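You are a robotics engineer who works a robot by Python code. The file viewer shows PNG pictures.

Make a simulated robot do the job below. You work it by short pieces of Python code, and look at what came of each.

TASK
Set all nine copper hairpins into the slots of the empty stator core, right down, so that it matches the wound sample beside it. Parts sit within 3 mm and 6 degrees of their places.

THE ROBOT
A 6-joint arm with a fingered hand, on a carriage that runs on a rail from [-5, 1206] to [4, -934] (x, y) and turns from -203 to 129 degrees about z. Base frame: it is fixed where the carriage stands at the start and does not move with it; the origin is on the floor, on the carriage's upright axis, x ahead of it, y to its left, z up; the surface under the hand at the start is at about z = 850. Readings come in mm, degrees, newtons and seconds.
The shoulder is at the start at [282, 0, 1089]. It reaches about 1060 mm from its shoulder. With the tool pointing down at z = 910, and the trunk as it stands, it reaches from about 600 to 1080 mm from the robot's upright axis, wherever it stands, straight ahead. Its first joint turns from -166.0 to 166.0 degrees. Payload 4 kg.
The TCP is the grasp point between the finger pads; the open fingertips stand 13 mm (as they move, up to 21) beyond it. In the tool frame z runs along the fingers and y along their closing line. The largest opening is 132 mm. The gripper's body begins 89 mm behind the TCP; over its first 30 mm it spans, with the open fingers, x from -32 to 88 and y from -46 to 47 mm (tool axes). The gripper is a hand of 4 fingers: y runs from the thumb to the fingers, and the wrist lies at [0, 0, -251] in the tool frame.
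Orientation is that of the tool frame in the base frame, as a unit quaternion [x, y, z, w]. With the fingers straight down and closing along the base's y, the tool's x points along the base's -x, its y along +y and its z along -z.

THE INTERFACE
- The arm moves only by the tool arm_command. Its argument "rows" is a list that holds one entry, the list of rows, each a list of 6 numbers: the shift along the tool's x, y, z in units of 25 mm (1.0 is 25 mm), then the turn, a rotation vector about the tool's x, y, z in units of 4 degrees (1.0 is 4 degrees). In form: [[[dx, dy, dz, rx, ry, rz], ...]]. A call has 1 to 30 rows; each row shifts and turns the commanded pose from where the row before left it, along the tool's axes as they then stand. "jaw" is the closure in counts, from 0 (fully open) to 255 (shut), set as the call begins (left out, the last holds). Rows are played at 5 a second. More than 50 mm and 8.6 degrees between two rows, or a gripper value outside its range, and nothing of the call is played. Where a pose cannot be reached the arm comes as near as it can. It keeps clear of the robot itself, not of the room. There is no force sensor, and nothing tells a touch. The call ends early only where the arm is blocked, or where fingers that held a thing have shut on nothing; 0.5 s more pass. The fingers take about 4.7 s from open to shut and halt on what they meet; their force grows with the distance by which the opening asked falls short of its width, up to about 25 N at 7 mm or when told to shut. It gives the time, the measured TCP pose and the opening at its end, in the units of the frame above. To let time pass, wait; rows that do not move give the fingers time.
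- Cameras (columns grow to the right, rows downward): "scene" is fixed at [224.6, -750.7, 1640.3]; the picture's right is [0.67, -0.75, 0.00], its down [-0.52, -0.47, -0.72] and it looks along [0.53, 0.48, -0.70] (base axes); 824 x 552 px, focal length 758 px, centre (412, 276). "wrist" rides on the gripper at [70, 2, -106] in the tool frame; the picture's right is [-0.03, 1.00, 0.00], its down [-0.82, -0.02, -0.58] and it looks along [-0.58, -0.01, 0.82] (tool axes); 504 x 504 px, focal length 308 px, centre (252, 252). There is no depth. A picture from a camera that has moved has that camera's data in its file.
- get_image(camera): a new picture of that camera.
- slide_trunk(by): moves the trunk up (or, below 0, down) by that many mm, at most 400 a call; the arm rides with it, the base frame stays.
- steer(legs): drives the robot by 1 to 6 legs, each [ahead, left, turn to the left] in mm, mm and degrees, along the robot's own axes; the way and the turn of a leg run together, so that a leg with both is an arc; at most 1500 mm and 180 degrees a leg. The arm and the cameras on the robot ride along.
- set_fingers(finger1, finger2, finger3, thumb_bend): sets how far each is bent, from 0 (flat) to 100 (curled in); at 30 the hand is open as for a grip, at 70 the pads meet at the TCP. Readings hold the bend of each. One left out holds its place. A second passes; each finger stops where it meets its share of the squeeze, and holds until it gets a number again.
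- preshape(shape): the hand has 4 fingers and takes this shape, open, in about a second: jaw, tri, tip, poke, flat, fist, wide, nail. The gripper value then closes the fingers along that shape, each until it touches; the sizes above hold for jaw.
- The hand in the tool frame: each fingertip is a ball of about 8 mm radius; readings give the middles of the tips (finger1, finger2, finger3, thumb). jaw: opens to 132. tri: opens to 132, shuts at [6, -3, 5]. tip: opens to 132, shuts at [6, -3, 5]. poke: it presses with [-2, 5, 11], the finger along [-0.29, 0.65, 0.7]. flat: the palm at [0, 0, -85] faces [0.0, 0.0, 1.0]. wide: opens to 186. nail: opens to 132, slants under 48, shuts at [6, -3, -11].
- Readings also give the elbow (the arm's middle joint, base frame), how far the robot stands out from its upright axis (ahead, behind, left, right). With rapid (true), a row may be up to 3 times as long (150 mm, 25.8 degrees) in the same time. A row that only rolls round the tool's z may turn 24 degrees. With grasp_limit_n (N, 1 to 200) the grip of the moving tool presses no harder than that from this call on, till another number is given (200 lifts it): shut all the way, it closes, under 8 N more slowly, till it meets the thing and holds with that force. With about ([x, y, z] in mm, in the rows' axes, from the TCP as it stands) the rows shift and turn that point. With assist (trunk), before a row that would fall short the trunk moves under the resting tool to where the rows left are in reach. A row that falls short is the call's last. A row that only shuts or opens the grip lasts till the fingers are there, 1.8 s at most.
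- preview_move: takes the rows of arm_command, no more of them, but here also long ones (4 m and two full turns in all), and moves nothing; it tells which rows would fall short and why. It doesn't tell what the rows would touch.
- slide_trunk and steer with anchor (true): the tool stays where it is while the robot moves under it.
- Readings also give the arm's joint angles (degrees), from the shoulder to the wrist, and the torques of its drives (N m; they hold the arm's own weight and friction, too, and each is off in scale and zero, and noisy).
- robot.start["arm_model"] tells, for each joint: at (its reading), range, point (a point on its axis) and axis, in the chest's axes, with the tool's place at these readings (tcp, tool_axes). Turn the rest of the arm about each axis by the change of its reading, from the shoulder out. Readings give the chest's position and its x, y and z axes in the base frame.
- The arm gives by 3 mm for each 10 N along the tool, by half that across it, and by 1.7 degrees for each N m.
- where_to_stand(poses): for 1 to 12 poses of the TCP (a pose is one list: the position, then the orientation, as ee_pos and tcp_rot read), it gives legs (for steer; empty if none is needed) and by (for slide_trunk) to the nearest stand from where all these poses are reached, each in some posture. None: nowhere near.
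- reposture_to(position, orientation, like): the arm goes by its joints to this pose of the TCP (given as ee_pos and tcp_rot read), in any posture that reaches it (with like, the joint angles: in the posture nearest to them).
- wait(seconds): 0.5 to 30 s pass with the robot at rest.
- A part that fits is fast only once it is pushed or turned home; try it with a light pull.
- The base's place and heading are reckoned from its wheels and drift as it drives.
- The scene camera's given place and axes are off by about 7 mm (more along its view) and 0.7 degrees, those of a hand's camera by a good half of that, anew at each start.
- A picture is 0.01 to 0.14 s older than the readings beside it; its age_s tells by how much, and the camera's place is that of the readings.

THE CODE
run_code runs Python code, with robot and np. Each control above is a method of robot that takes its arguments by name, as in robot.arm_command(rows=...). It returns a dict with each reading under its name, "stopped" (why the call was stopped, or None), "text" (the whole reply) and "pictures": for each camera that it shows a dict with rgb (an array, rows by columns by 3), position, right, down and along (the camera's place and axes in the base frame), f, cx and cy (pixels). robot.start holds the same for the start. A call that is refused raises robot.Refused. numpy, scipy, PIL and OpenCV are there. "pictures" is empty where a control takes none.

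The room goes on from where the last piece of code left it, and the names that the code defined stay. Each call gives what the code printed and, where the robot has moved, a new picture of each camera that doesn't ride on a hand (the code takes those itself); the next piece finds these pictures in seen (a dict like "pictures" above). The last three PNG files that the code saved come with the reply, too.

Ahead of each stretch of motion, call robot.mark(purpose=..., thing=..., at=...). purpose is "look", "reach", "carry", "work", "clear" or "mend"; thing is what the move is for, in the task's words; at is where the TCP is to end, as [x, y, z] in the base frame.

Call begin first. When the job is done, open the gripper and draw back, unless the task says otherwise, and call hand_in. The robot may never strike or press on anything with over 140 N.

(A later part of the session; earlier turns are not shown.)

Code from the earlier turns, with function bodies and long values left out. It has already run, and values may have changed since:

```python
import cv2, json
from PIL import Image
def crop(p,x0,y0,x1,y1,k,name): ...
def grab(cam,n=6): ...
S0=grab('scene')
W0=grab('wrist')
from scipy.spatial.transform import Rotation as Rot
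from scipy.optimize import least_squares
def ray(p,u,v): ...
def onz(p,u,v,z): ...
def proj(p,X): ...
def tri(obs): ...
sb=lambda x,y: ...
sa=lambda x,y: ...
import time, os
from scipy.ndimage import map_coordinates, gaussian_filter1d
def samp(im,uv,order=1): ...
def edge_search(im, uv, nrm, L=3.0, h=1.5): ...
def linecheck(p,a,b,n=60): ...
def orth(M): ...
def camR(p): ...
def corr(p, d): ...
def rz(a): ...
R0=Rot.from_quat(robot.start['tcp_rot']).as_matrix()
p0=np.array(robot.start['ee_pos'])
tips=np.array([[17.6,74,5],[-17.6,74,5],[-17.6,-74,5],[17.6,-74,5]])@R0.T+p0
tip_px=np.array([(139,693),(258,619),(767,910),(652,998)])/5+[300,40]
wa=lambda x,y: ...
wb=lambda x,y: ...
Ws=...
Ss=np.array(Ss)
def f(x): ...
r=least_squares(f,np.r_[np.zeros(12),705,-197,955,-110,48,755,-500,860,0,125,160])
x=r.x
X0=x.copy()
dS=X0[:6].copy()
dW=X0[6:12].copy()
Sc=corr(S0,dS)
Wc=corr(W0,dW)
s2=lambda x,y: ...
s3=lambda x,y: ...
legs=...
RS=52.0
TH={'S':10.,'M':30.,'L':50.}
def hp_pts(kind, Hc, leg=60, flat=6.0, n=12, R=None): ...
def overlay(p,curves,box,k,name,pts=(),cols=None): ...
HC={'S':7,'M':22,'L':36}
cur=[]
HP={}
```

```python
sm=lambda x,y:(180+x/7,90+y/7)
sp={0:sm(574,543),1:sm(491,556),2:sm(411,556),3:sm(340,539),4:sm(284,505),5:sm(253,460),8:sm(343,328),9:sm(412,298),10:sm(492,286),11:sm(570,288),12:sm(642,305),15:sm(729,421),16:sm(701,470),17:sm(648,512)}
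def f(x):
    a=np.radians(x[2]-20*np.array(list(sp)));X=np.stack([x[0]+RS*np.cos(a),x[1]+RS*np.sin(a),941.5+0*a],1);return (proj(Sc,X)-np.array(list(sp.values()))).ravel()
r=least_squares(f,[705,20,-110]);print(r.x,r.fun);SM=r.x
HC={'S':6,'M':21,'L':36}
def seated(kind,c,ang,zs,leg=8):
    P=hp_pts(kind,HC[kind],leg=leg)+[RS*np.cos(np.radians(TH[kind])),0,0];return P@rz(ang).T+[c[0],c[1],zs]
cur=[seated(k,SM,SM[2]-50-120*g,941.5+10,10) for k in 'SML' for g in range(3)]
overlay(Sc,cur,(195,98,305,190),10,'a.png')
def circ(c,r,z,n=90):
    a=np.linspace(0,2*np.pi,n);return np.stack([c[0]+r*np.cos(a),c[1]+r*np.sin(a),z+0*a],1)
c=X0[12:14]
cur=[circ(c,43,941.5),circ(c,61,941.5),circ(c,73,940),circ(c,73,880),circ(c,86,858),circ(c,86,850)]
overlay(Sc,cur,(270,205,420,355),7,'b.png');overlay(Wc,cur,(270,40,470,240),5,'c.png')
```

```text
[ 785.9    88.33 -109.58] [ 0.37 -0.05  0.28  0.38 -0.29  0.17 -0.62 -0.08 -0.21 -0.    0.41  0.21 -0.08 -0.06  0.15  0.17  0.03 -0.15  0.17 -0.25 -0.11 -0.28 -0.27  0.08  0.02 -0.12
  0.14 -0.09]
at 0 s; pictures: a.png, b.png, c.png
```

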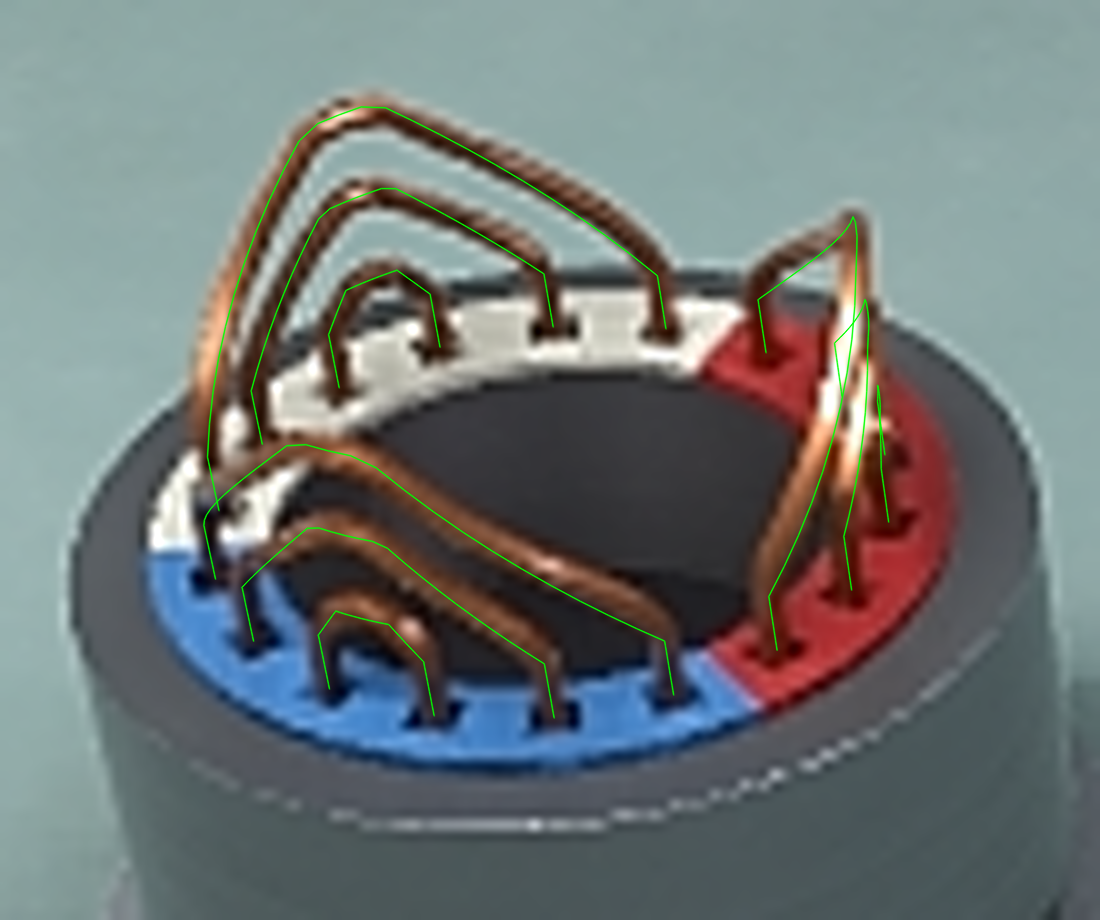

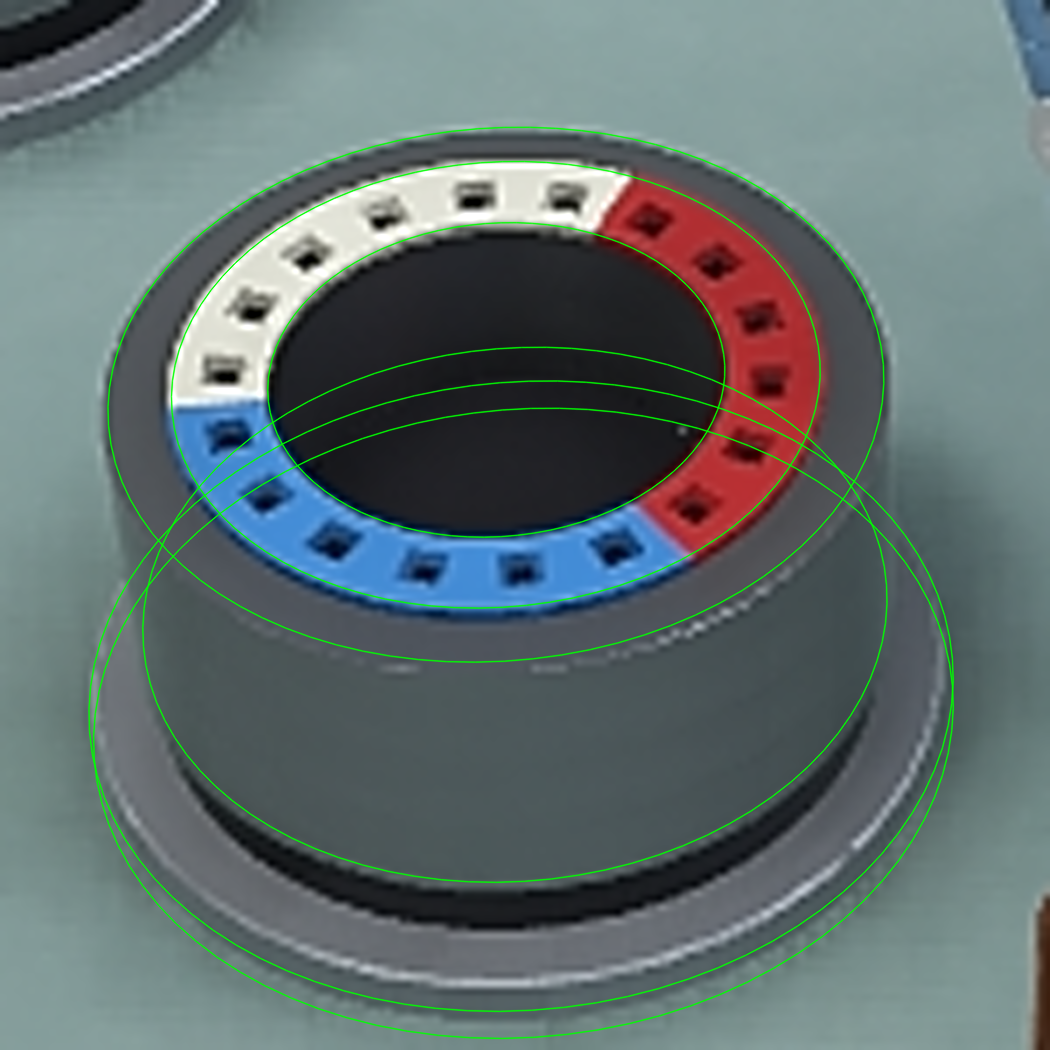

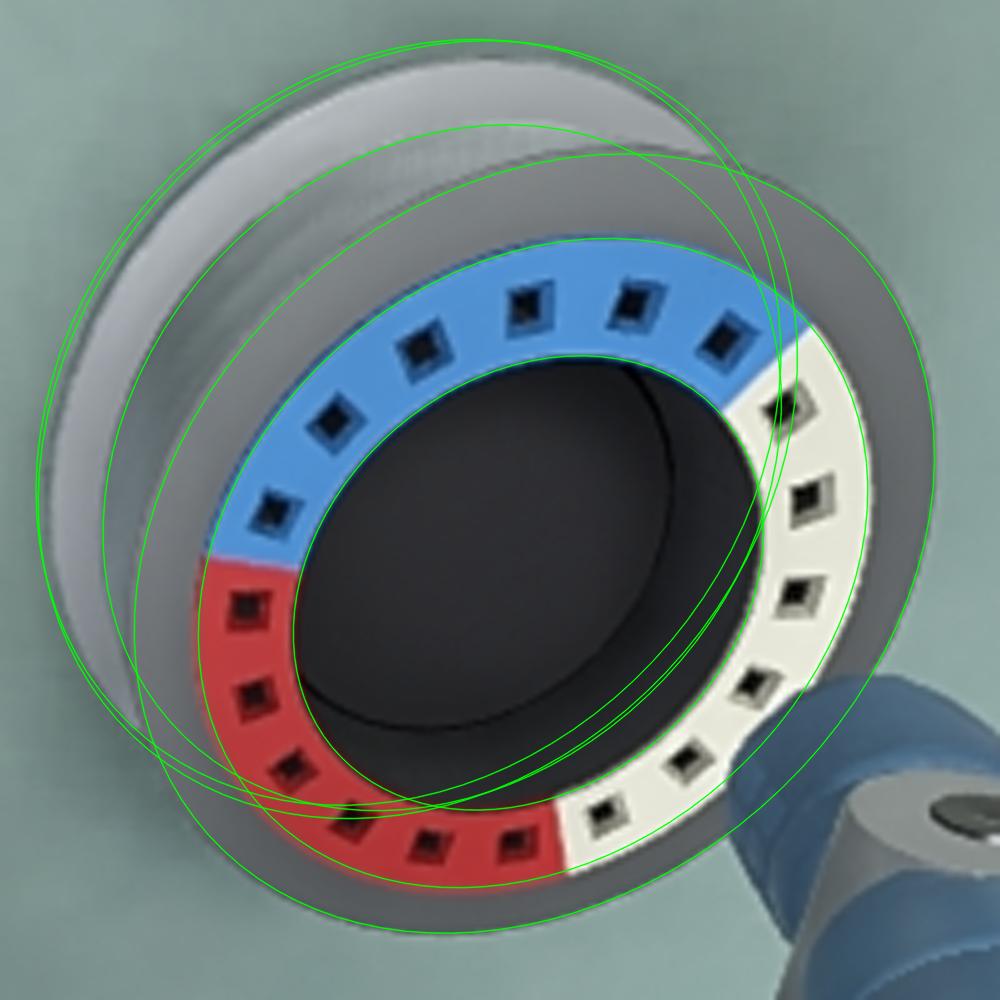

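```python
from scipy.spatial.transform import Slerp
def Rdown(psi):
    a=np.radians(psi);x=np.array([np.cos(a),np.sin(a),0]);z=np.array([0,0,-1.]);return np.stack([x,np.cross(z,x),z],1)
class St: pass
C=St();C.p=p0.copy();C.R=Rdown(180);C.psi=180.;C.tilt=np.zeros(3);C.last=robot.start;LOG=[]
def Rof(psi,tilt): return Rdown(psi)@Rot.from_rotvec(np.radians(tilt)).as_matrix()
def rows_of(poses):
    p,R=C.p,C.R;rows=[]
    for q,psi,t in poses:
        Q=Rof(psi,t);rows.append([float(v) for v in np.r_[R.T@(q-p)/25,np.degrees(Rot.from_matrix(R.T@Q).as_rotvec())/4]]);p,R=q,Q
    return rows
def show(r):
    Rm=Rot.from_quat(r['tcp_rot']).as_matrix()
    print('t',r['time'],'stopped',r['stopped'],'pos',r['ee_pos'],'err',np.array(r['ee_pos'])-C.p,'rerr',np.degrees(Rot.from_matrix(Rm@C.R.T).as_rotvec()),'w',r['grip_width'])
    print('  tips',r['fingertips'],'\n  q',r['joint angles'],'tq',r['joint torques'],'chest',r['chest position'])
def play(poses,**kw):
    r=robot.arm_command(rows=[rows_of(poses)],**kw);q,psi,t=poses[-1]
    C.p=np.array(q,float);C.psi=psi;C.tilt=np.array(t,float);C.R=Rof(psi,t);C.last=r;LOG.append((C.p.copy(),C.R.copy(),{k:v for k,v in r.items() if k!='pictures'}));show(r);return r
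def prof(n,a=.3):
    t=(np.arange(n)+.5)/n;v=np.minimum(1,np.minimum(t,1-t)/a);return np.cumsum(v)/v.sum()
def line(q,n,psi=None,tilt=None,a=.3):
    q=np.array(q,float);psi=C.psi if psi is None else psi;tilt=C.tilt if tilt is None else np.array(tilt,float)
    return [(C.p+(q-C.p)*s,C.psi+(psi-C.psi)*s,C.tilt+(tilt-C.tilt)*s) for s in prof(n,a)]
SN={}
def snap(name,n=8):
    SN[name]=dict(S=grab('scene',4),W=grab('wrist',n),p=C.p.copy(),R=C.R.copy(),r={k:v for k,v in C.last.items() if k!='pictures'});return SN[name]
snap('start')
tg=np.array([830.5,-416.8,1015])
ps=line(tg,17,psi=90);s=prof(17)
ps=[(np.r_[q[:2],C.p[2]+(tg[2]-C.p[2])*u**1.6],a,t) for (q,a,t),u in zip(ps,s)]
print(robot.preview_move(rows=[rows_of(ps)])['text'])
robot.mark(purpose='reach',thing='small copper hairpin',at=[830.5,-416.8,958])
r=play(ps,jaw=205)
a=snap('S1_pre');crop(a['W'],0,0,504,504,2,'a.png');crop(a['S'],440,170,620,350,6,'b.png')
```

```text
every row is in reach
fingertips at the last pose, as now bent (base frame): [[905.0, -400.0, 1010.0], [905.0, -436.0, 1010.0], [757.0, -436.0, 1010.0], [757.0, -400.0, 1010.0]]
t 3.9 stopped None pos [829.7, -416.6, 1014.9] err [-0.8  0.2 -0.1] rerr [ 0.08 -0.08  0.  ] w 23.9
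  tips [[17.8, 20.8, 5.0], [-17.6, 20.3, 4.9], [-18.8, -20.7, 4.6], [18.2, -20.6, 5.8]] 
  q [37.3, 44.2, 0.0, 67.0, 0.0, 68.9, -37.3] tq [-1.47, -28.92, 1.03, -9.44, -0.28, -0.02, -0.1] chest [282.8, 0.1, 1089.6]
at 4 s; pictures: scene, a.png, b.png
```

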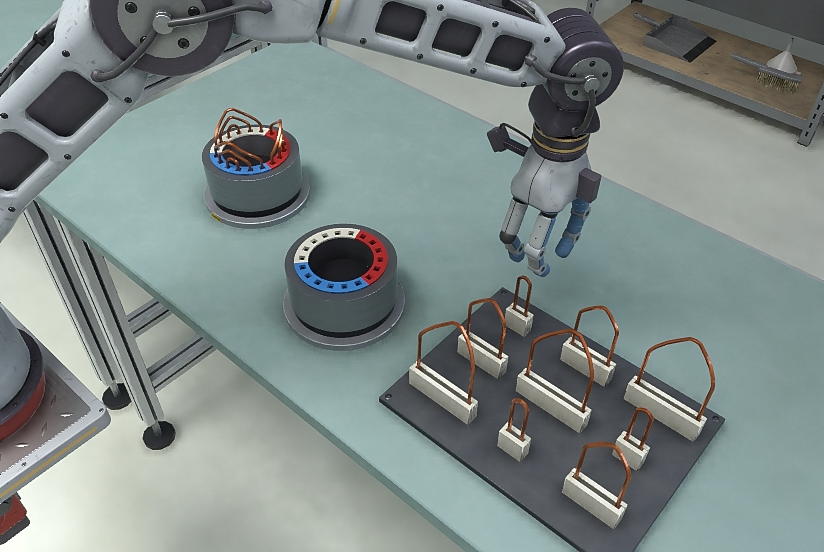

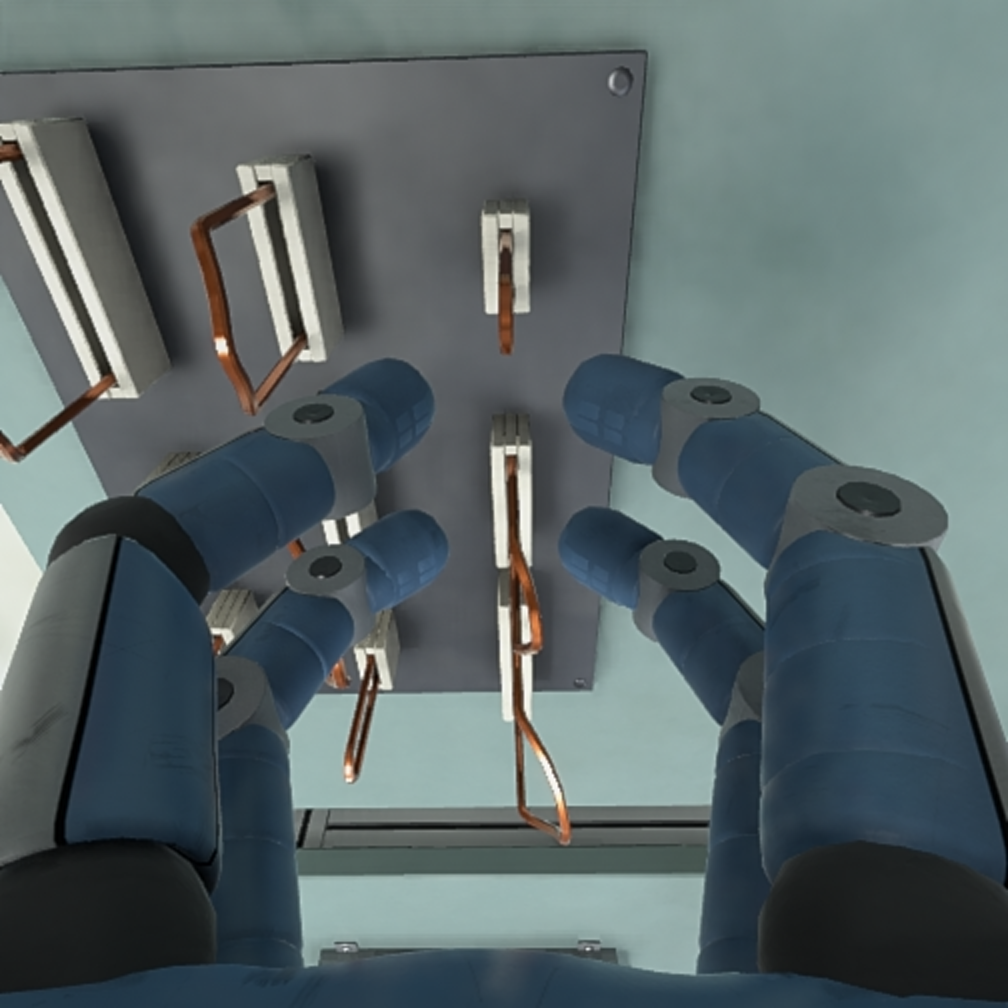

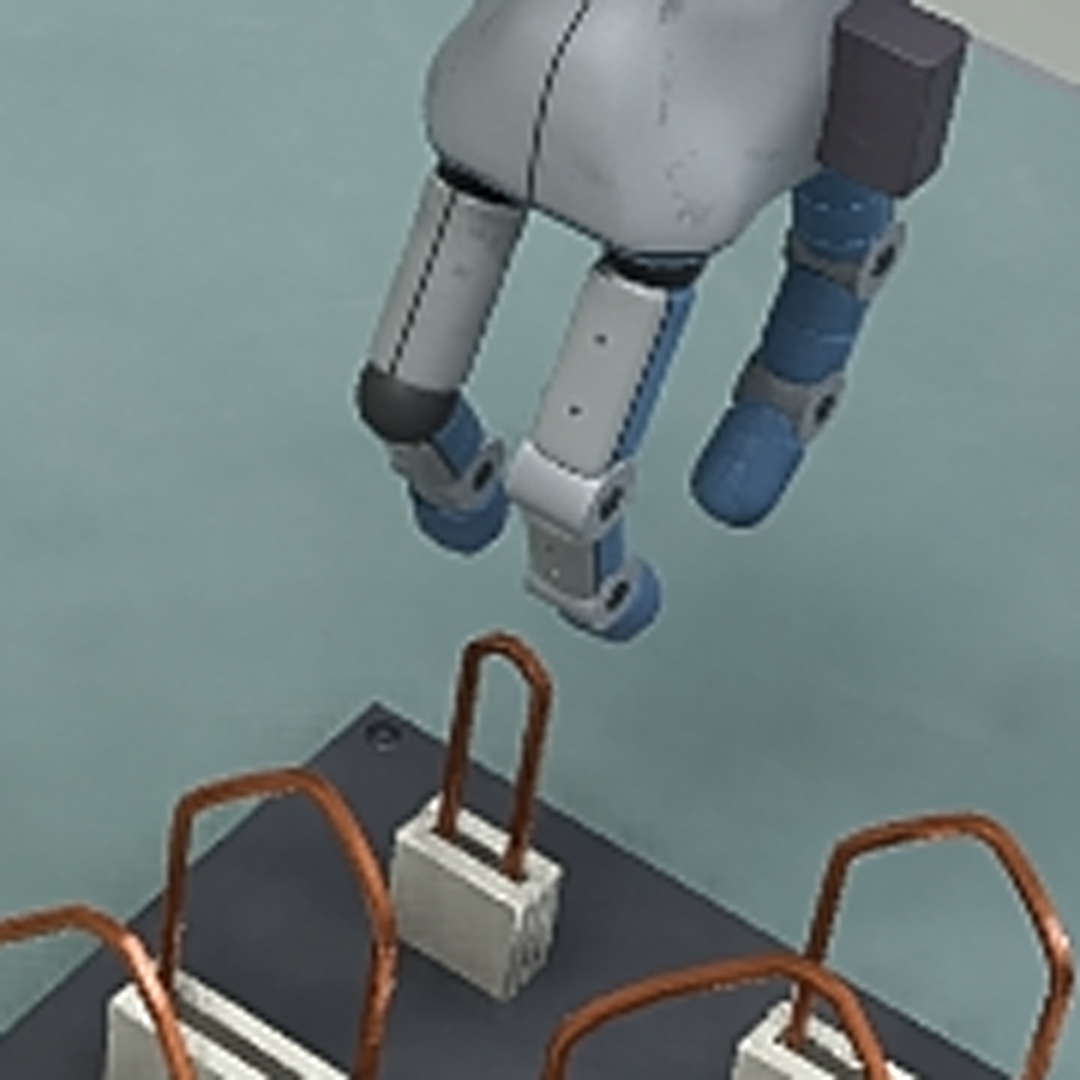

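```python
a=SN['S1_pre'];crop(a['W'],150,90,350,310,5,'a.png');crop(a['W'],0,50,190,240,6,'b.png');crop(a['W'],150,250,330,430,6,'c.png')
for k in SN:
    r=SN[k]['r'];R=Rot.from_quat(r['tcp_rot']).as_matrix();w=SN[k]['W']
    print(R.T@(w['position']-r['ee_pos']),np.degrees(Rot.from_matrix(R.T@camR(w)).as_rotvec()),np.degrees(Rot.from_matrix(SN[k]['R'].T@camR(w)).as_rotvec()))
```

```text
[  70.81    1.74 -106.96] [-27.46 -28.16  88.42] [-27.39 -28.04  88.33]
[  70.45    3.15 -108.2 ] [-27.3  -28.22  88.17] [-27.29 -28.09  88.21]
at 4 s; pictures: a.png, b.png, c.png
```

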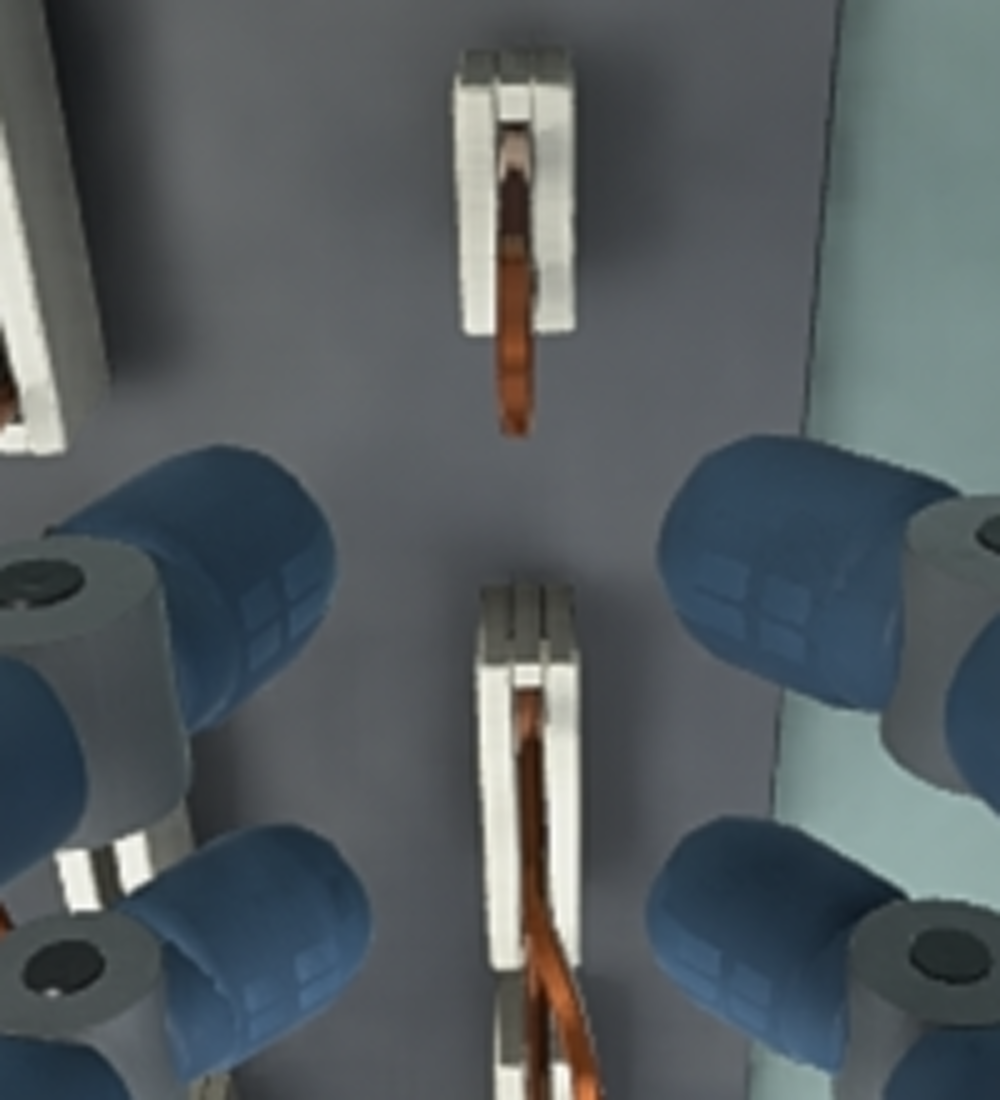

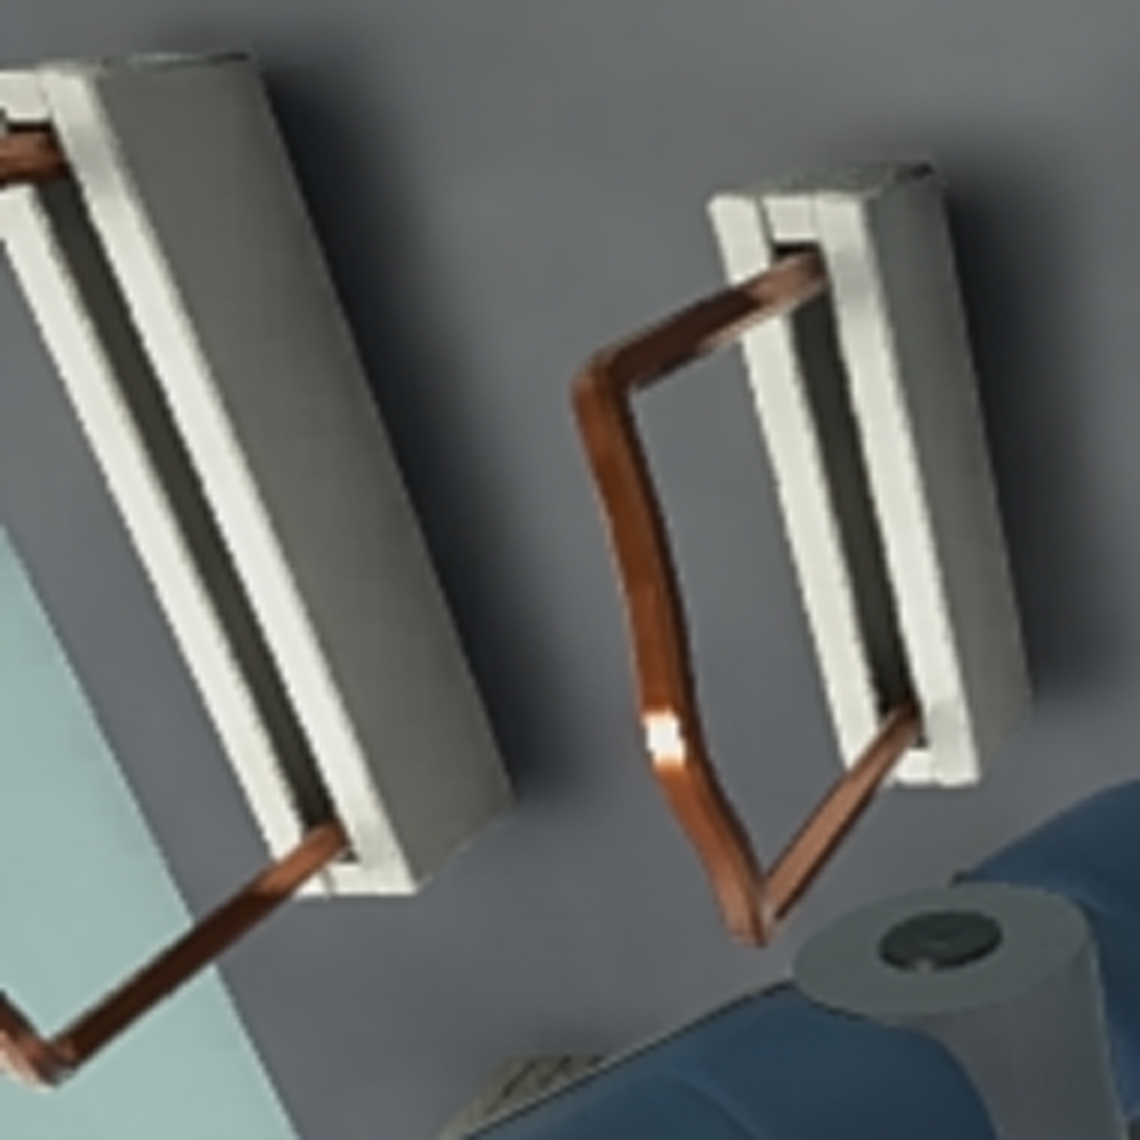

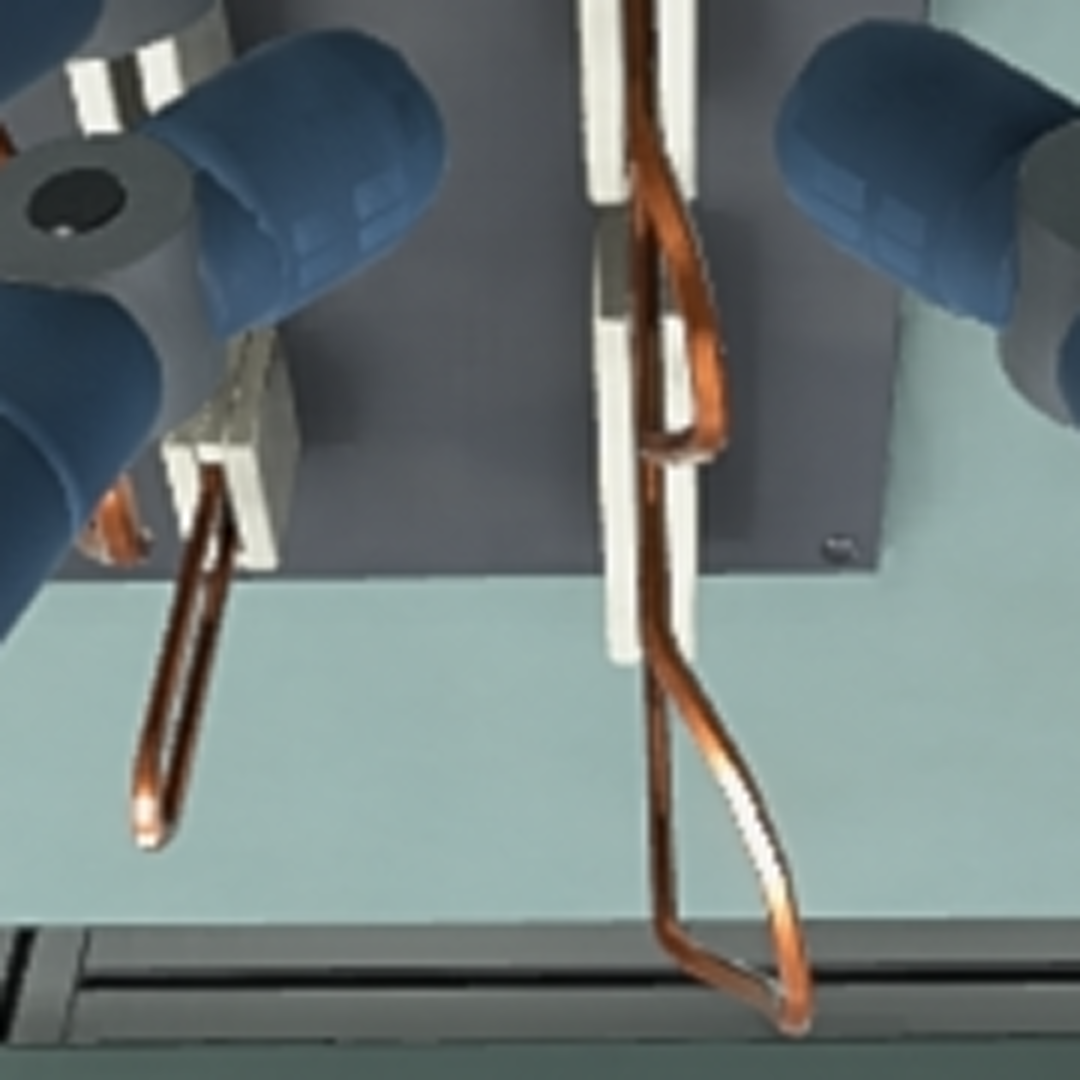

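```python
src=r'''
def rv(d): return Rot.from_rotvec(np.radians(d)).as_matrix()
def mkcam(p,pos,R):
    q=dict(p);q['position']=pos;q['right'],q['down'],q['along']=R.T;return q
def tool(P,k):
    d=P.get('t_'+k,np.zeros(6));return SN[k]['p']+d[:3],rv(d[3:])@SN[k]['R']
def cam(P,v):
    t,k=v
    if t=='S':
        d=P['dS'];return mkcam(SN[k]['S'],SP+SR@d[:3],SR@rv(d[3:]))
    p,R=tool(P,k);d=P['dW'];return mkcam(SN[k]['W'],p+R@(MP+MR@d[:3]),R@MR@rv(d[3:]))
KN={'S':np.array([0,3,5.5,8,10.]),'M':np.array([0,4,8,15,22,30.]),'L':np.array([0,4,8,18,29,40,50.])}
NA={'S':np.linspace(-8,8,11),'M':np.linspace(-27.5,27.5,35),'L':np.linspace(-47,47,51)}
def hp_local(P,kind,zl):
    # origin: crown apex centre; bow +x, legs at +-y, z up.  sh_kind = [drops at knots 1..]
    R=P['R'][0];th=np.radians(TH[kind]);A=NA[kind];a=np.radians(A);dr=np.r_[0,P['sh'+kind]]
    Cc=np.stack([R*(np.cos(a)-1),R*np.sin(a),-np.interp(abs(A),KN[kind],dr)],1)
    Tc=np.gradient(Cc,axis=0);z=-P['H'+kind][0]-np.asarray(zl,float);o=np.ones(len(z))
    L1=np.stack([R*(np.cos(th)-1)*o,-R*np.sin(th)*o,z],1)[::-1];L2=np.stack([R*(np.cos(th)-1)*o,R*np.sin(th)*o,z],1)
    up=np.tile([0,0,1.],(len(z),1))
    return np.vstack([L1,Cc,L2]),np.vstack([up,Tc/np.linalg.norm(Tc,axis=1)[:,None],-up])
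ZR=np.arange(4,56,3.)
GRID={'L1':(-1,1),'M1':(0,1),'S1':(1,1),'S2':(-1,0),'L2':(0,0),'M2':(1,0),'M3':(-1,-1),'S3':(0,-1),'L3':(1,-1)}
def holder(P,k):
    g=P['grid'];return np.array(g[:3])+rz(g[3])@[GRID[k][0]*g[4],GRID[k][1]*g[5],0],rz(g[3])
def rackpose(P,k):
    c,R=holder(P,k);d=P['h'+k];Rh=R@rv(d[2:5]);th=np.radians(TH[k[0]])
    return c+R@[d[0],d[1],0]+Rh@[P['R'][0]*(1-np.cos(th)),0,P['zs'][0]+P['H'+k[0]][0]],Rh
def rect(a,b,step):
    X=[];T=[]
    cs=np.array([[a,-b,0],[a,b,0],[-a,b,0],[-a,-b,0],[a,-b,0.]])
    for i in range(4):
        n=step[i%2];s=(np.arange(n)+1)/(n+1);d=cs[i+1]-cs[i];X.append(cs[i]+s[:,None]*d);T.append(np.tile(d/np.linalg.norm(d),(n,1)))
    return np.vstack(X),np.vstack(T)
def feat(P,f):
    if f[0]=='rack':
        p,R=rackpose(P,f[1]);X,T=hp_local(P,f[1][0],ZR);return X@R.T+p,T@R.T
    if f[0]=='hold':
        c,R=holder(P,f[1]);X,T=rect(P['hs'][0],P['R'][0]*np.sin(np.radians(TH[f[1][0]]))+P['hs'][1],({'S':8,'M':14,'L':18}[f[1][0]],6));return X@R.T+c,T@R.T
    if f[0]=='plate':
        g=P['grid'];q=P['plate'];X,T=rect(q[3],q[4],(40,40));R=rz(g[3]);return (X+q[:3])@R.T+g[:3],T@R.T
    s=P['st']
    if f[0] in('rin','rout'):
        r=P['R'][0]+P['ring'][0 if f[0]=='rin' else 1];a=np.radians(np.arange(0,360,3.))
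        return np.stack([s[0]+r*np.cos(a),s[1]+r*np.sin(a),s[2]+0*a],1),np.stack([-np.sin(a),np.cos(a),0*a],1)*(1 if f[0]=='rout' else -1)
    if f[0]=='bnd':
        a=np.radians(np.repeat(s[3]+10-120*np.arange(3),9));r=P['R'][0]+np.tile(np.linspace(-6,6,9),3);T=np.stack([np.cos(a),np.sin(a),0*a],1)
        return s[:3]+T*r[:,None],T
    if f[0]=='slots':
        a=np.radians(s[3]-20*np.arange(18));T=np.stack([np.cos(a),np.sin(a),0*a],1);X=s[:3]+T*P['R'][0];return np.vstack([X,X]),np.vstack([T,T])
def normals(c,X,T):
    uv=proj(c,X);t=proj(c,X+.1*T)-uv;ln=np.linalg.norm(t,axis=1);t/=ln[:,None];dep=(X-c['position'])@c['along']
    h,w=c['rgb'].shape[:2];ok=(uv[:,0]>5)&(uv[:,0]<w-5)&(uv[:,1]>5)&(uv[:,1]<h-5)&(dep>20)
    return uv,np.stack([-t[:,1],t[:,0]],1),ok,dep,ln/.1*dep/c['f']
def wire_meas(c,X,T,L=3.,wd=4.0):
    uv,n,ok,dep,fs=normals(c,X,T);ok&=fs>.15;off=np.zeros(len(X));wid=off.copy()
    for i in np.where(ok)[0]:
        hw=wd/2*c['f']/dep[i]*1.1;m=int((hw+2.2)*8);t=np.arange(-int(L*8)-m,int(L*8)+m+1)/8
        pr=samp(c['f32'],uv[i]+t[:,None]*n[i]);cu=(pr[:,0]-.5*pr[:,1]-.5*pr[:,2])/(pr.sum(1)+60)
        k=gaussian_filter1d(np.clip(cu,-1,.15),hw*5)[m:-m].argmax()+m
        seg=pr[k-m:k+m+1];cc=seg[m-int(hw*3):m+int(hw*3)+1].mean(0)
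        if cu[k]<.06 or k==m or k==len(t)-m-1 or max(cu[k-m],cu[k+m])>.04: ok[i]=False;continue
        cc/=np.linalg.norm(cc);e=[]
        for hs in (seg[:m+1],seg[m:][::-1]):
            bg=hs[:3].mean(0);w=bg-(bg@cc)*cc;al=1-hs@w/(w@w);e.append((al[1:]+al[:-1]).sum()/16)
            if np.linalg.norm(w)<18 or al.min()<-.25: ok[i]=False
        off[i]=t[k]+(e[1]-e[0])/2;wid[i]=(e[0]+e[1])*dep[i]/c['f']
        if not 2.9<wid[i]<6.2: ok[i]=False
    return uv+off[:,None]*n,n,ok,wid
def measure(P,v,f,L=2.):
    c=cam(P,v);X,T=feat(P,f)
    if f[0]=='rack':
        uv,n,ok,wid=wire_meas(c,X,T,L+1);return (v,f,np.where(ok)[0],uv[ok],n[ok],.6)
    uv,n,ok,dep,fs=normals(c,X,T);out=np.cross(T,[0,0,1.])
    n*=np.sign(((proj(c,X+.1*out)-uv)*n).sum(1))[:,None]
    far=((X-c['position'])*out).sum(1)>0
    o,con,A,B=edge_search(c['f32'],uv,n,L=L);ok&=abs(o)<L-.1
    if f[0]=='hold': ok&=(A.min(1)>160)&(B.max(1)<125)&(abs(B[:,0]-B[:,2])<20)&far
    if f[0]=='plate': ok&=far&(abs(A[:,0]-A[:,2])<20)&(A.max(1)<130)&(B[:,1]-B[:,0]>10)&(B[:,1]>120)
    if f[0]=='rin': ok&=far&(B.max(1)<75)&(A.max(1)>140)
    if f[0]=='rout': ok&=far&(np.ptp(B,axis=1)<35)&(B.max(1)<150)&(A.max(1)>140)&(con>60)
    if f[0]=='bnd': ok&=(A.max(1)>140)&(B.max(1)>140)&(con>90)
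    return (v,f,np.where(ok)[0],(uv+o[:,None]*n)[ok],n[ok],.4)
def solve(P,PR,keys,obs,extra=None,verbose=True):
    sz=[len(P[k]) for k in keys];ix=np.r_[0,np.cumsum(sz)]
    def un(x):
        Q=dict(P)
        for i,k in enumerate(keys): Q[k]=x[ix[i]:ix[i+1]]
        return Q
    def f(x,raw=False):
        Q=un(x);cs={};fs={};out=[]
        for v,ft,idx,uv,n,sg in obs:
            if v not in cs: cs[v]=cam(Q,v)
            if ft not in fs: fs[ft]=feat(Q,ft)[0]
            r=((proj(cs[v],fs[ft][idx])-uv)*n).sum(1)
            out.append(r if raw else np.sign(r)*.4*np.sqrt(np.log1p((r/.4)**2))/sg)
        if raw: return out
        out+=[(Q[k]-PR[k][0])/PR[k][1] for k in keys if k in PR]
        if extra: out.append(extra(Q))
        return np.concatenate(out)
    x=np.concatenate([P[k] for k in keys]).astype(float)
    def J(x):
        f0=f(x);return np.stack([(f(x+1e-4*e)-f0)/1e-4 for e in np.eye(len(x))],1)
    r=least_squares(f,x,jac=J,x_scale='jac',max_nfev=14,ftol=1e-4);Q=un(r.x);sd=np.sqrt(np.diag(np.linalg.pinv(r.jac.T@r.jac)))
    if verbose:
        for i,k in enumerate(keys): print(k,Q[k],'+-',sd[ix[i]:ix[i+1]])
        d={}
        for o,rr in zip(obs,f(r.x,True)): d.setdefault((o[0],o[1][0]),[]).append(rr)
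        for k,rr in d.items():
            rr=np.concatenate(rr)
            if len(rr): print(k,len(rr),'med %.2f mad %.2f'%(np.median(rr),np.median(abs(rr))))
    return Q
'''
open('lib.py','w').write(src);exec(src)
SP=S0['position'];SR=camR(S0)
MP=np.array([70.4,2.2,-106.8]);MR=rv([-27.35,-28.1,88.28])
A=np.array
P=dict(dS=dS.copy(),dW=dW.copy(),R=A([52.]),st=A([708.06,-190.8,941.5,-109.7]),ring=A([-9.,9.5]),grid=A([751.3,-507.5,890.5,.3,80,107.7]),hs=A([8.5,8.5]),plate=A([-1,0,-31.4,128.8,168.3]),zs=A([59.5]),
 HS=A([6.]),HM=A([21.]),HL=A([36.]),shS=A([.1,1,3,6]),shM=A([.2,2,8,14,21.]),shL=A([.2,1.7,10,19,28,36.]),t_start=np.zeros(6),t_S1_pre=np.zeros(6))
PR=dict(dS=(np.zeros(6),A([5,5,8,.5,.5,.5])),dW=(np.zeros(6),A([2.5]*3+[.3]*3)))
for k in ('shS','shM','shL'):PR[k]=(P[k].copy(),1.5)
for k in GRID: P['h'+k]=np.zeros(5);PR['h'+k]=(np.zeros(5),A([.4,.4,.3,1,1.5]))
def toolprior(k):
    s=SN[k];r=s['r'];w=s['W'];R1=Rot.from_quat(r['tcp_rot']).as_matrix();R2=camR(w)@MR.T
    d1=np.r_[A(r['ee_pos'])-s['p'],np.degrees(Rot.from_matrix(R1@s['R'].T).as_rotvec())]
    d2=np.r_[w['position']-s['R']@MP-s['p'],np.degrees(Rot.from_matrix(R2@s['R'].T).as_rotvec())]
    PR['t_'+k]=((d1+d2)/3,A([.35]*3+[.07]*3));P['t_'+k]=PR['t_'+k][0].copy();return d1,d2
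for k in SN: print(toolprior(k))
TIPS=[('start',A([[17.6,74,5],[-17.6,74,5],[-17.6,-74,5],[17.6,-74,5]]),tip_px),('S1_pre',A([[-17.6,20.6,5],[17.6,-20.6,5],[-17.6,-20.6,5]]),A([(741,480),(464,505),(615,594)])/6+[440,170])]
WT=A([(336,562),(659,553),(372,915),(646,912)])/5+[150,90];WX=A([[17.6,-12.6,5],[17.6,12.6,5],[-17.6,-12.6,5],[-17.6,12.6,5]])
def wtool(P): return mkcam(W0,MP+MR@P['dW'][:3],MR@rv(P['dW'][3:]))
def extra(Q):
    o=[]
    for k,X,uv in TIPS:
        p,R=tool(Q,k);o.append((proj(cam(Q,('S',k)),X@R.T+p)-uv).ravel()/.7)
    o.append(((proj(wtool(Q),WX)-WT)/[1,2]).ravel());return np.concatenate(o)
print(extra(P))
FE=[('rack',k) for k in GRID]+[('hold',k) for k in GRID]+[('plate',),('rin',),('rout',),('bnd',)]
overlay(cam(P,('W','S1_pre')),[feat(P,f)[0] for f in FE[:19]],(0,0,400,440),3,'a.png')
```

```text
(array([0.  , 0.  , 0.  , 0.  , 0.11, 0.11]), array([-0.2 , -0.6 ,  0.3 ,  0.07,  0.02, -0.02]))
(array([-0.8 ,  0.2 , -0.1 ,  0.08, -0.08,  0.  ]), array([0.  , 0.1 , 1.4 , 0.03, 0.05, 0.06]))
[ 1.12  0.13 -0.5   0.87 -0.79  0.27  0.3  -0.6   0.65 -0.49  3.89 -0.71  2.68 -2.31  1.26  2.41  0.62  2.77  0.43  1.58  0.45  1.52]
at 4 s; pictures: a.png
```

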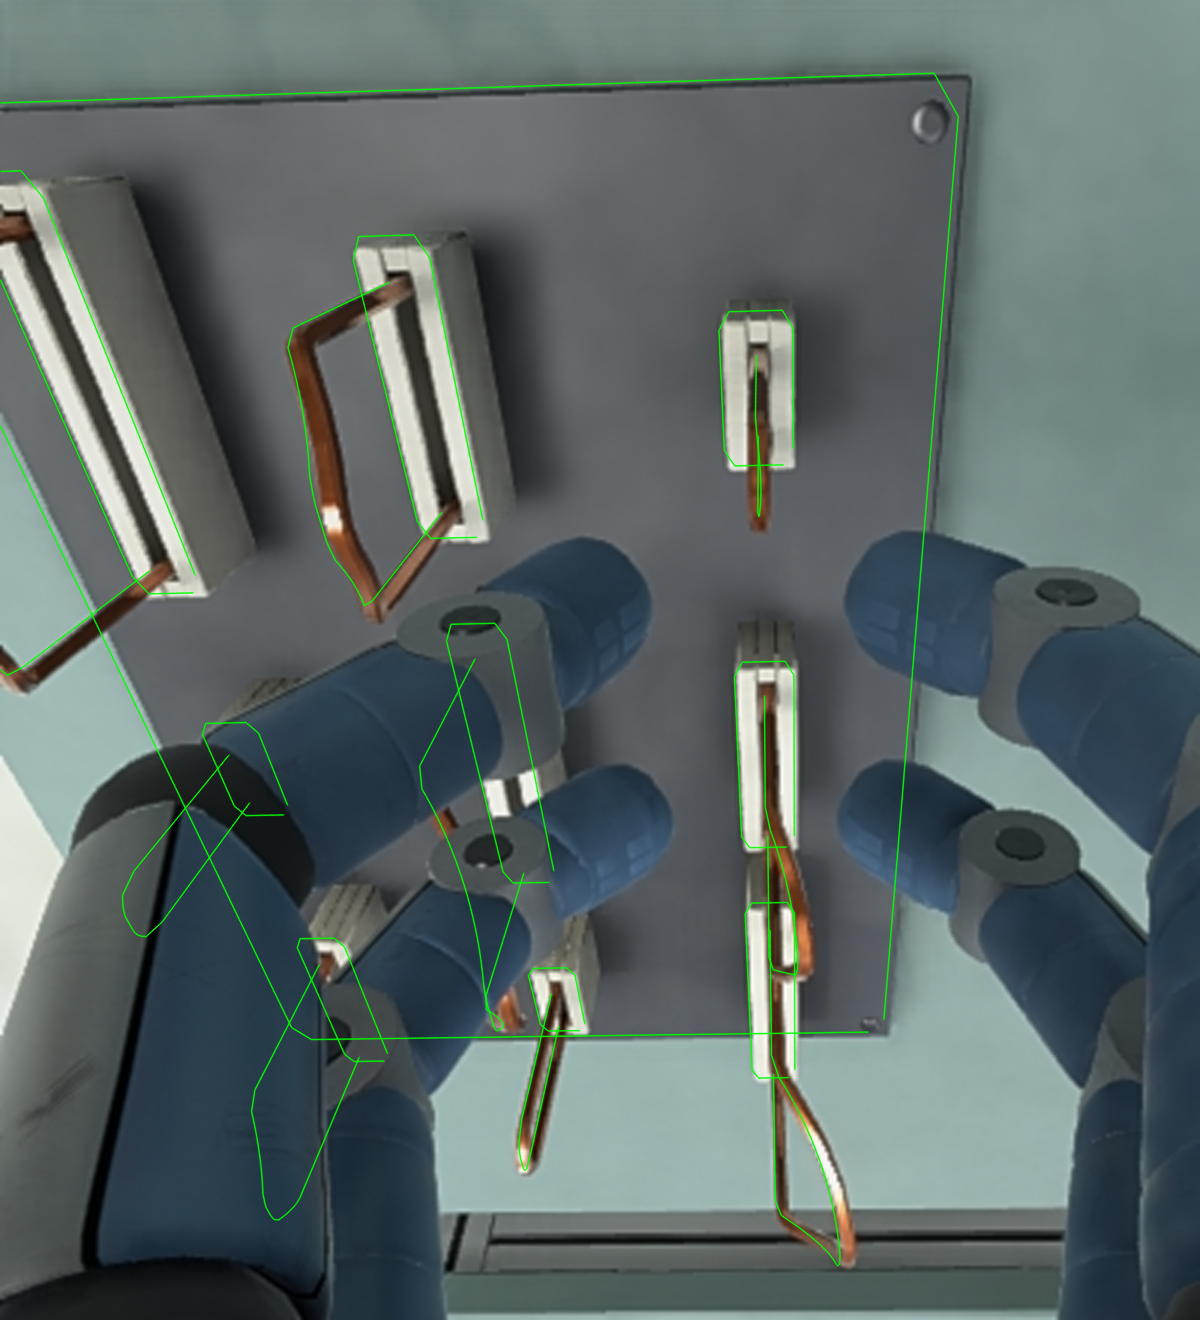

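```python
V=[('S','start'),('W','start'),('W','S1_pre')]
t0=time.time()
for it,L in enumerate([4,2,1.5]):
    OBS=[measure(P,v,f,L) for v in V for f in FE];OBS=[o for o in OBS if len(o[2])>2]
    P=solve(P,PR,list(P),OBS,extra,verbose=it==2);print(time.time()-t0)
print(extra(P))
for k in GRID: print(k,rackpose(P,k)[0])
def ov(v,box,k,name,obs=None,fe=None):
    obs=OBS if obs is None else obs
    return overlay(cam(P,v),[feat(P,f)[0] for f in (fe or FE[:21])],box,k,name,pts=[q for o in obs if o[0]==v for q in o[3]])
ov(V[2],(0,40,320,430),3,'a.png');ov(V[0],(395,265,735,535),4,'b.png')
```

```text
3.0774402618408203
6.681837320327759
dS [-6.29  1.44  7.67 -0.5   0.35 -0.24] +- [1.77 0.94 2.01 0.06 0.11 0.1 ]
dW [ 0.57 -1.68  0.13  0.29 -0.17 -0.34] +- [0.31 0.33 0.51 0.06 0.1  0.12]
R [51.75] +- [0.17]
st [ 710.15 -190.21  940.04 -109.54] +- [0.61 0.57 0.66 0.16]
ring [-8.15 10.39] +- [0.15 0.16]
grid [ 751.75 -509.46  891.55    0.32   79.82  107.74] +- [0.43 0.45 0.71 0.14 0.2  0.27]
hs [8.59 8.08] +- [0.06 0.14]
plate [ -0.07  -0.18 -33.1  130.16 170.29] +- [0.13 0.26 0.45 0.46 0.64]
zs [246.17] +- [59.06]
HS [-183.44] +- [59.15]
HM [-167.76] +- [59.05]
HL [-152.57] +- [59.07]
shS [0.4  1.36 3.64 6.  ] +- [0.63 0.6  0.6  1.5 ]
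shM [ 0.9   3.37  8.11 12.79 19.22] +- [0.51 0.41 0.43 0.45 0.63]
shL [ 1.72  2.74 10.62 17.56 24.71 33.91] +- [0.63 0.57 0.56 0.55 0.58 0.74]
t_start [ 0.17 -0.39  0.2   0.04  0.01  0.04] +- [0.32 0.32 0.29 0.06 0.06 0.05]
t_S1_pre [-0.47  0.26  0.34  0.08  0.01  0.02] +- [0.32 0.32 0.3  0.06 0.06 0.05]
hL1 [0.35 0.05 0.   1.14 0.01] +- [0.19 0.18 0.07 0.1  0.26]
hM1 [ 0.14  0.01 -0.    0.8  -0.28] +- [0.2  0.21 0.09 0.15 0.28]
hS1 [-0.41  0.03 -0.01  0.31 -0.95] +- [0.23 0.31 0.14 0.11 0.28]
hS2 [ 0.04  0.06 -0.07  0.07 -0.02] +- [0.36 0.35 0.21 0.4  1.44]
hL2 [-0.13 -0.13 -0.17  1.55 -0.35] +- [0.25 0.22 0.11 0.15 0.49]
hM2 [ 0.22  0.17 -0.03  0.69  0.05] +- [0.19 0.23 0.14 0.09 0.13]
hM3 [ 0.08  0.09 -0.11  0.81 -0.36] +- [0.37 0.3  0.15 0.35 1.05]
hS3 [ 0.02 -0.03 -0.01 -0.5  -0.11] +- [0.32 0.33 0.19 0.23 1.39]
hL3 [ 0.37 -0.07 -0.16  0.82  0.09] +- [0.24 0.22 0.12 0.11 0.29]
(('S', 'start'), 'rack') 333 med 0.03 mad 0.11
(('S', 'start'), 'hold') 135 med -0.02 mad 0.08
(('S', 'start'), 'plate') 58 med -0.02 mad 0.08
(('S', 'start'), 'rin') 58 med 0.01 mad 0.05
(('S', 'start'), 'rout') 63 med 0.00 mad 0.06
(('S', 'start'), 'bnd') 27 med 0.01 mad 0.11
(('W', 'start'), 'rack') 145 med -0.03 mad 0.13
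(('W', 'start'), 'hold') 81 med -0.01 mad 0.09
(('W', 'start'), 'plate') 20 med 0.02 mad 0.05
(('W', 'start'), 'rin') 49 med 0.01 mad 0.05
(('W', 'start'), 'rout') 69 med -0.00 mad 0.07
(('W', 'start'), 'bnd') 27 med 0.07 mad 0.17
(('W', 'S1_pre'), 'rack') 158 med -0.04 mad 0.18
(('W', 'S1_pre'), 'hold') 114 med -0.04 mad 0.13
(('W', 'S1_pre'), 'plate') 46 med -0.01 mad 0.09
9.113535642623901
[ 0.95  0.5  -0.81  1.39 -1.61  0.61 -0.36 -0.43 -1.94  0.44  1.6   0.04  0.22 -1.58  0.74  0.83 -0.1   1.17  0.08  0.19 -0.01  0.12]
L1 [ 692.03 -401.99  984.76]
M1 [ 759.3  -401.69  969.86]
S1 [ 831.68 -401.24  954.27]
S2 [ 672.83 -509.77  954.28]
L2 [ 772.62 -509.32  984.61]
M2 [ 839.65 -508.75  969.87]
M3 [ 680.65 -617.42  969.86]
S3 [ 752.62 -617.22  954.28]
L3 [ 852.36 -616.41  984.87]
at 4 s; pictures: a.png, b.png
```

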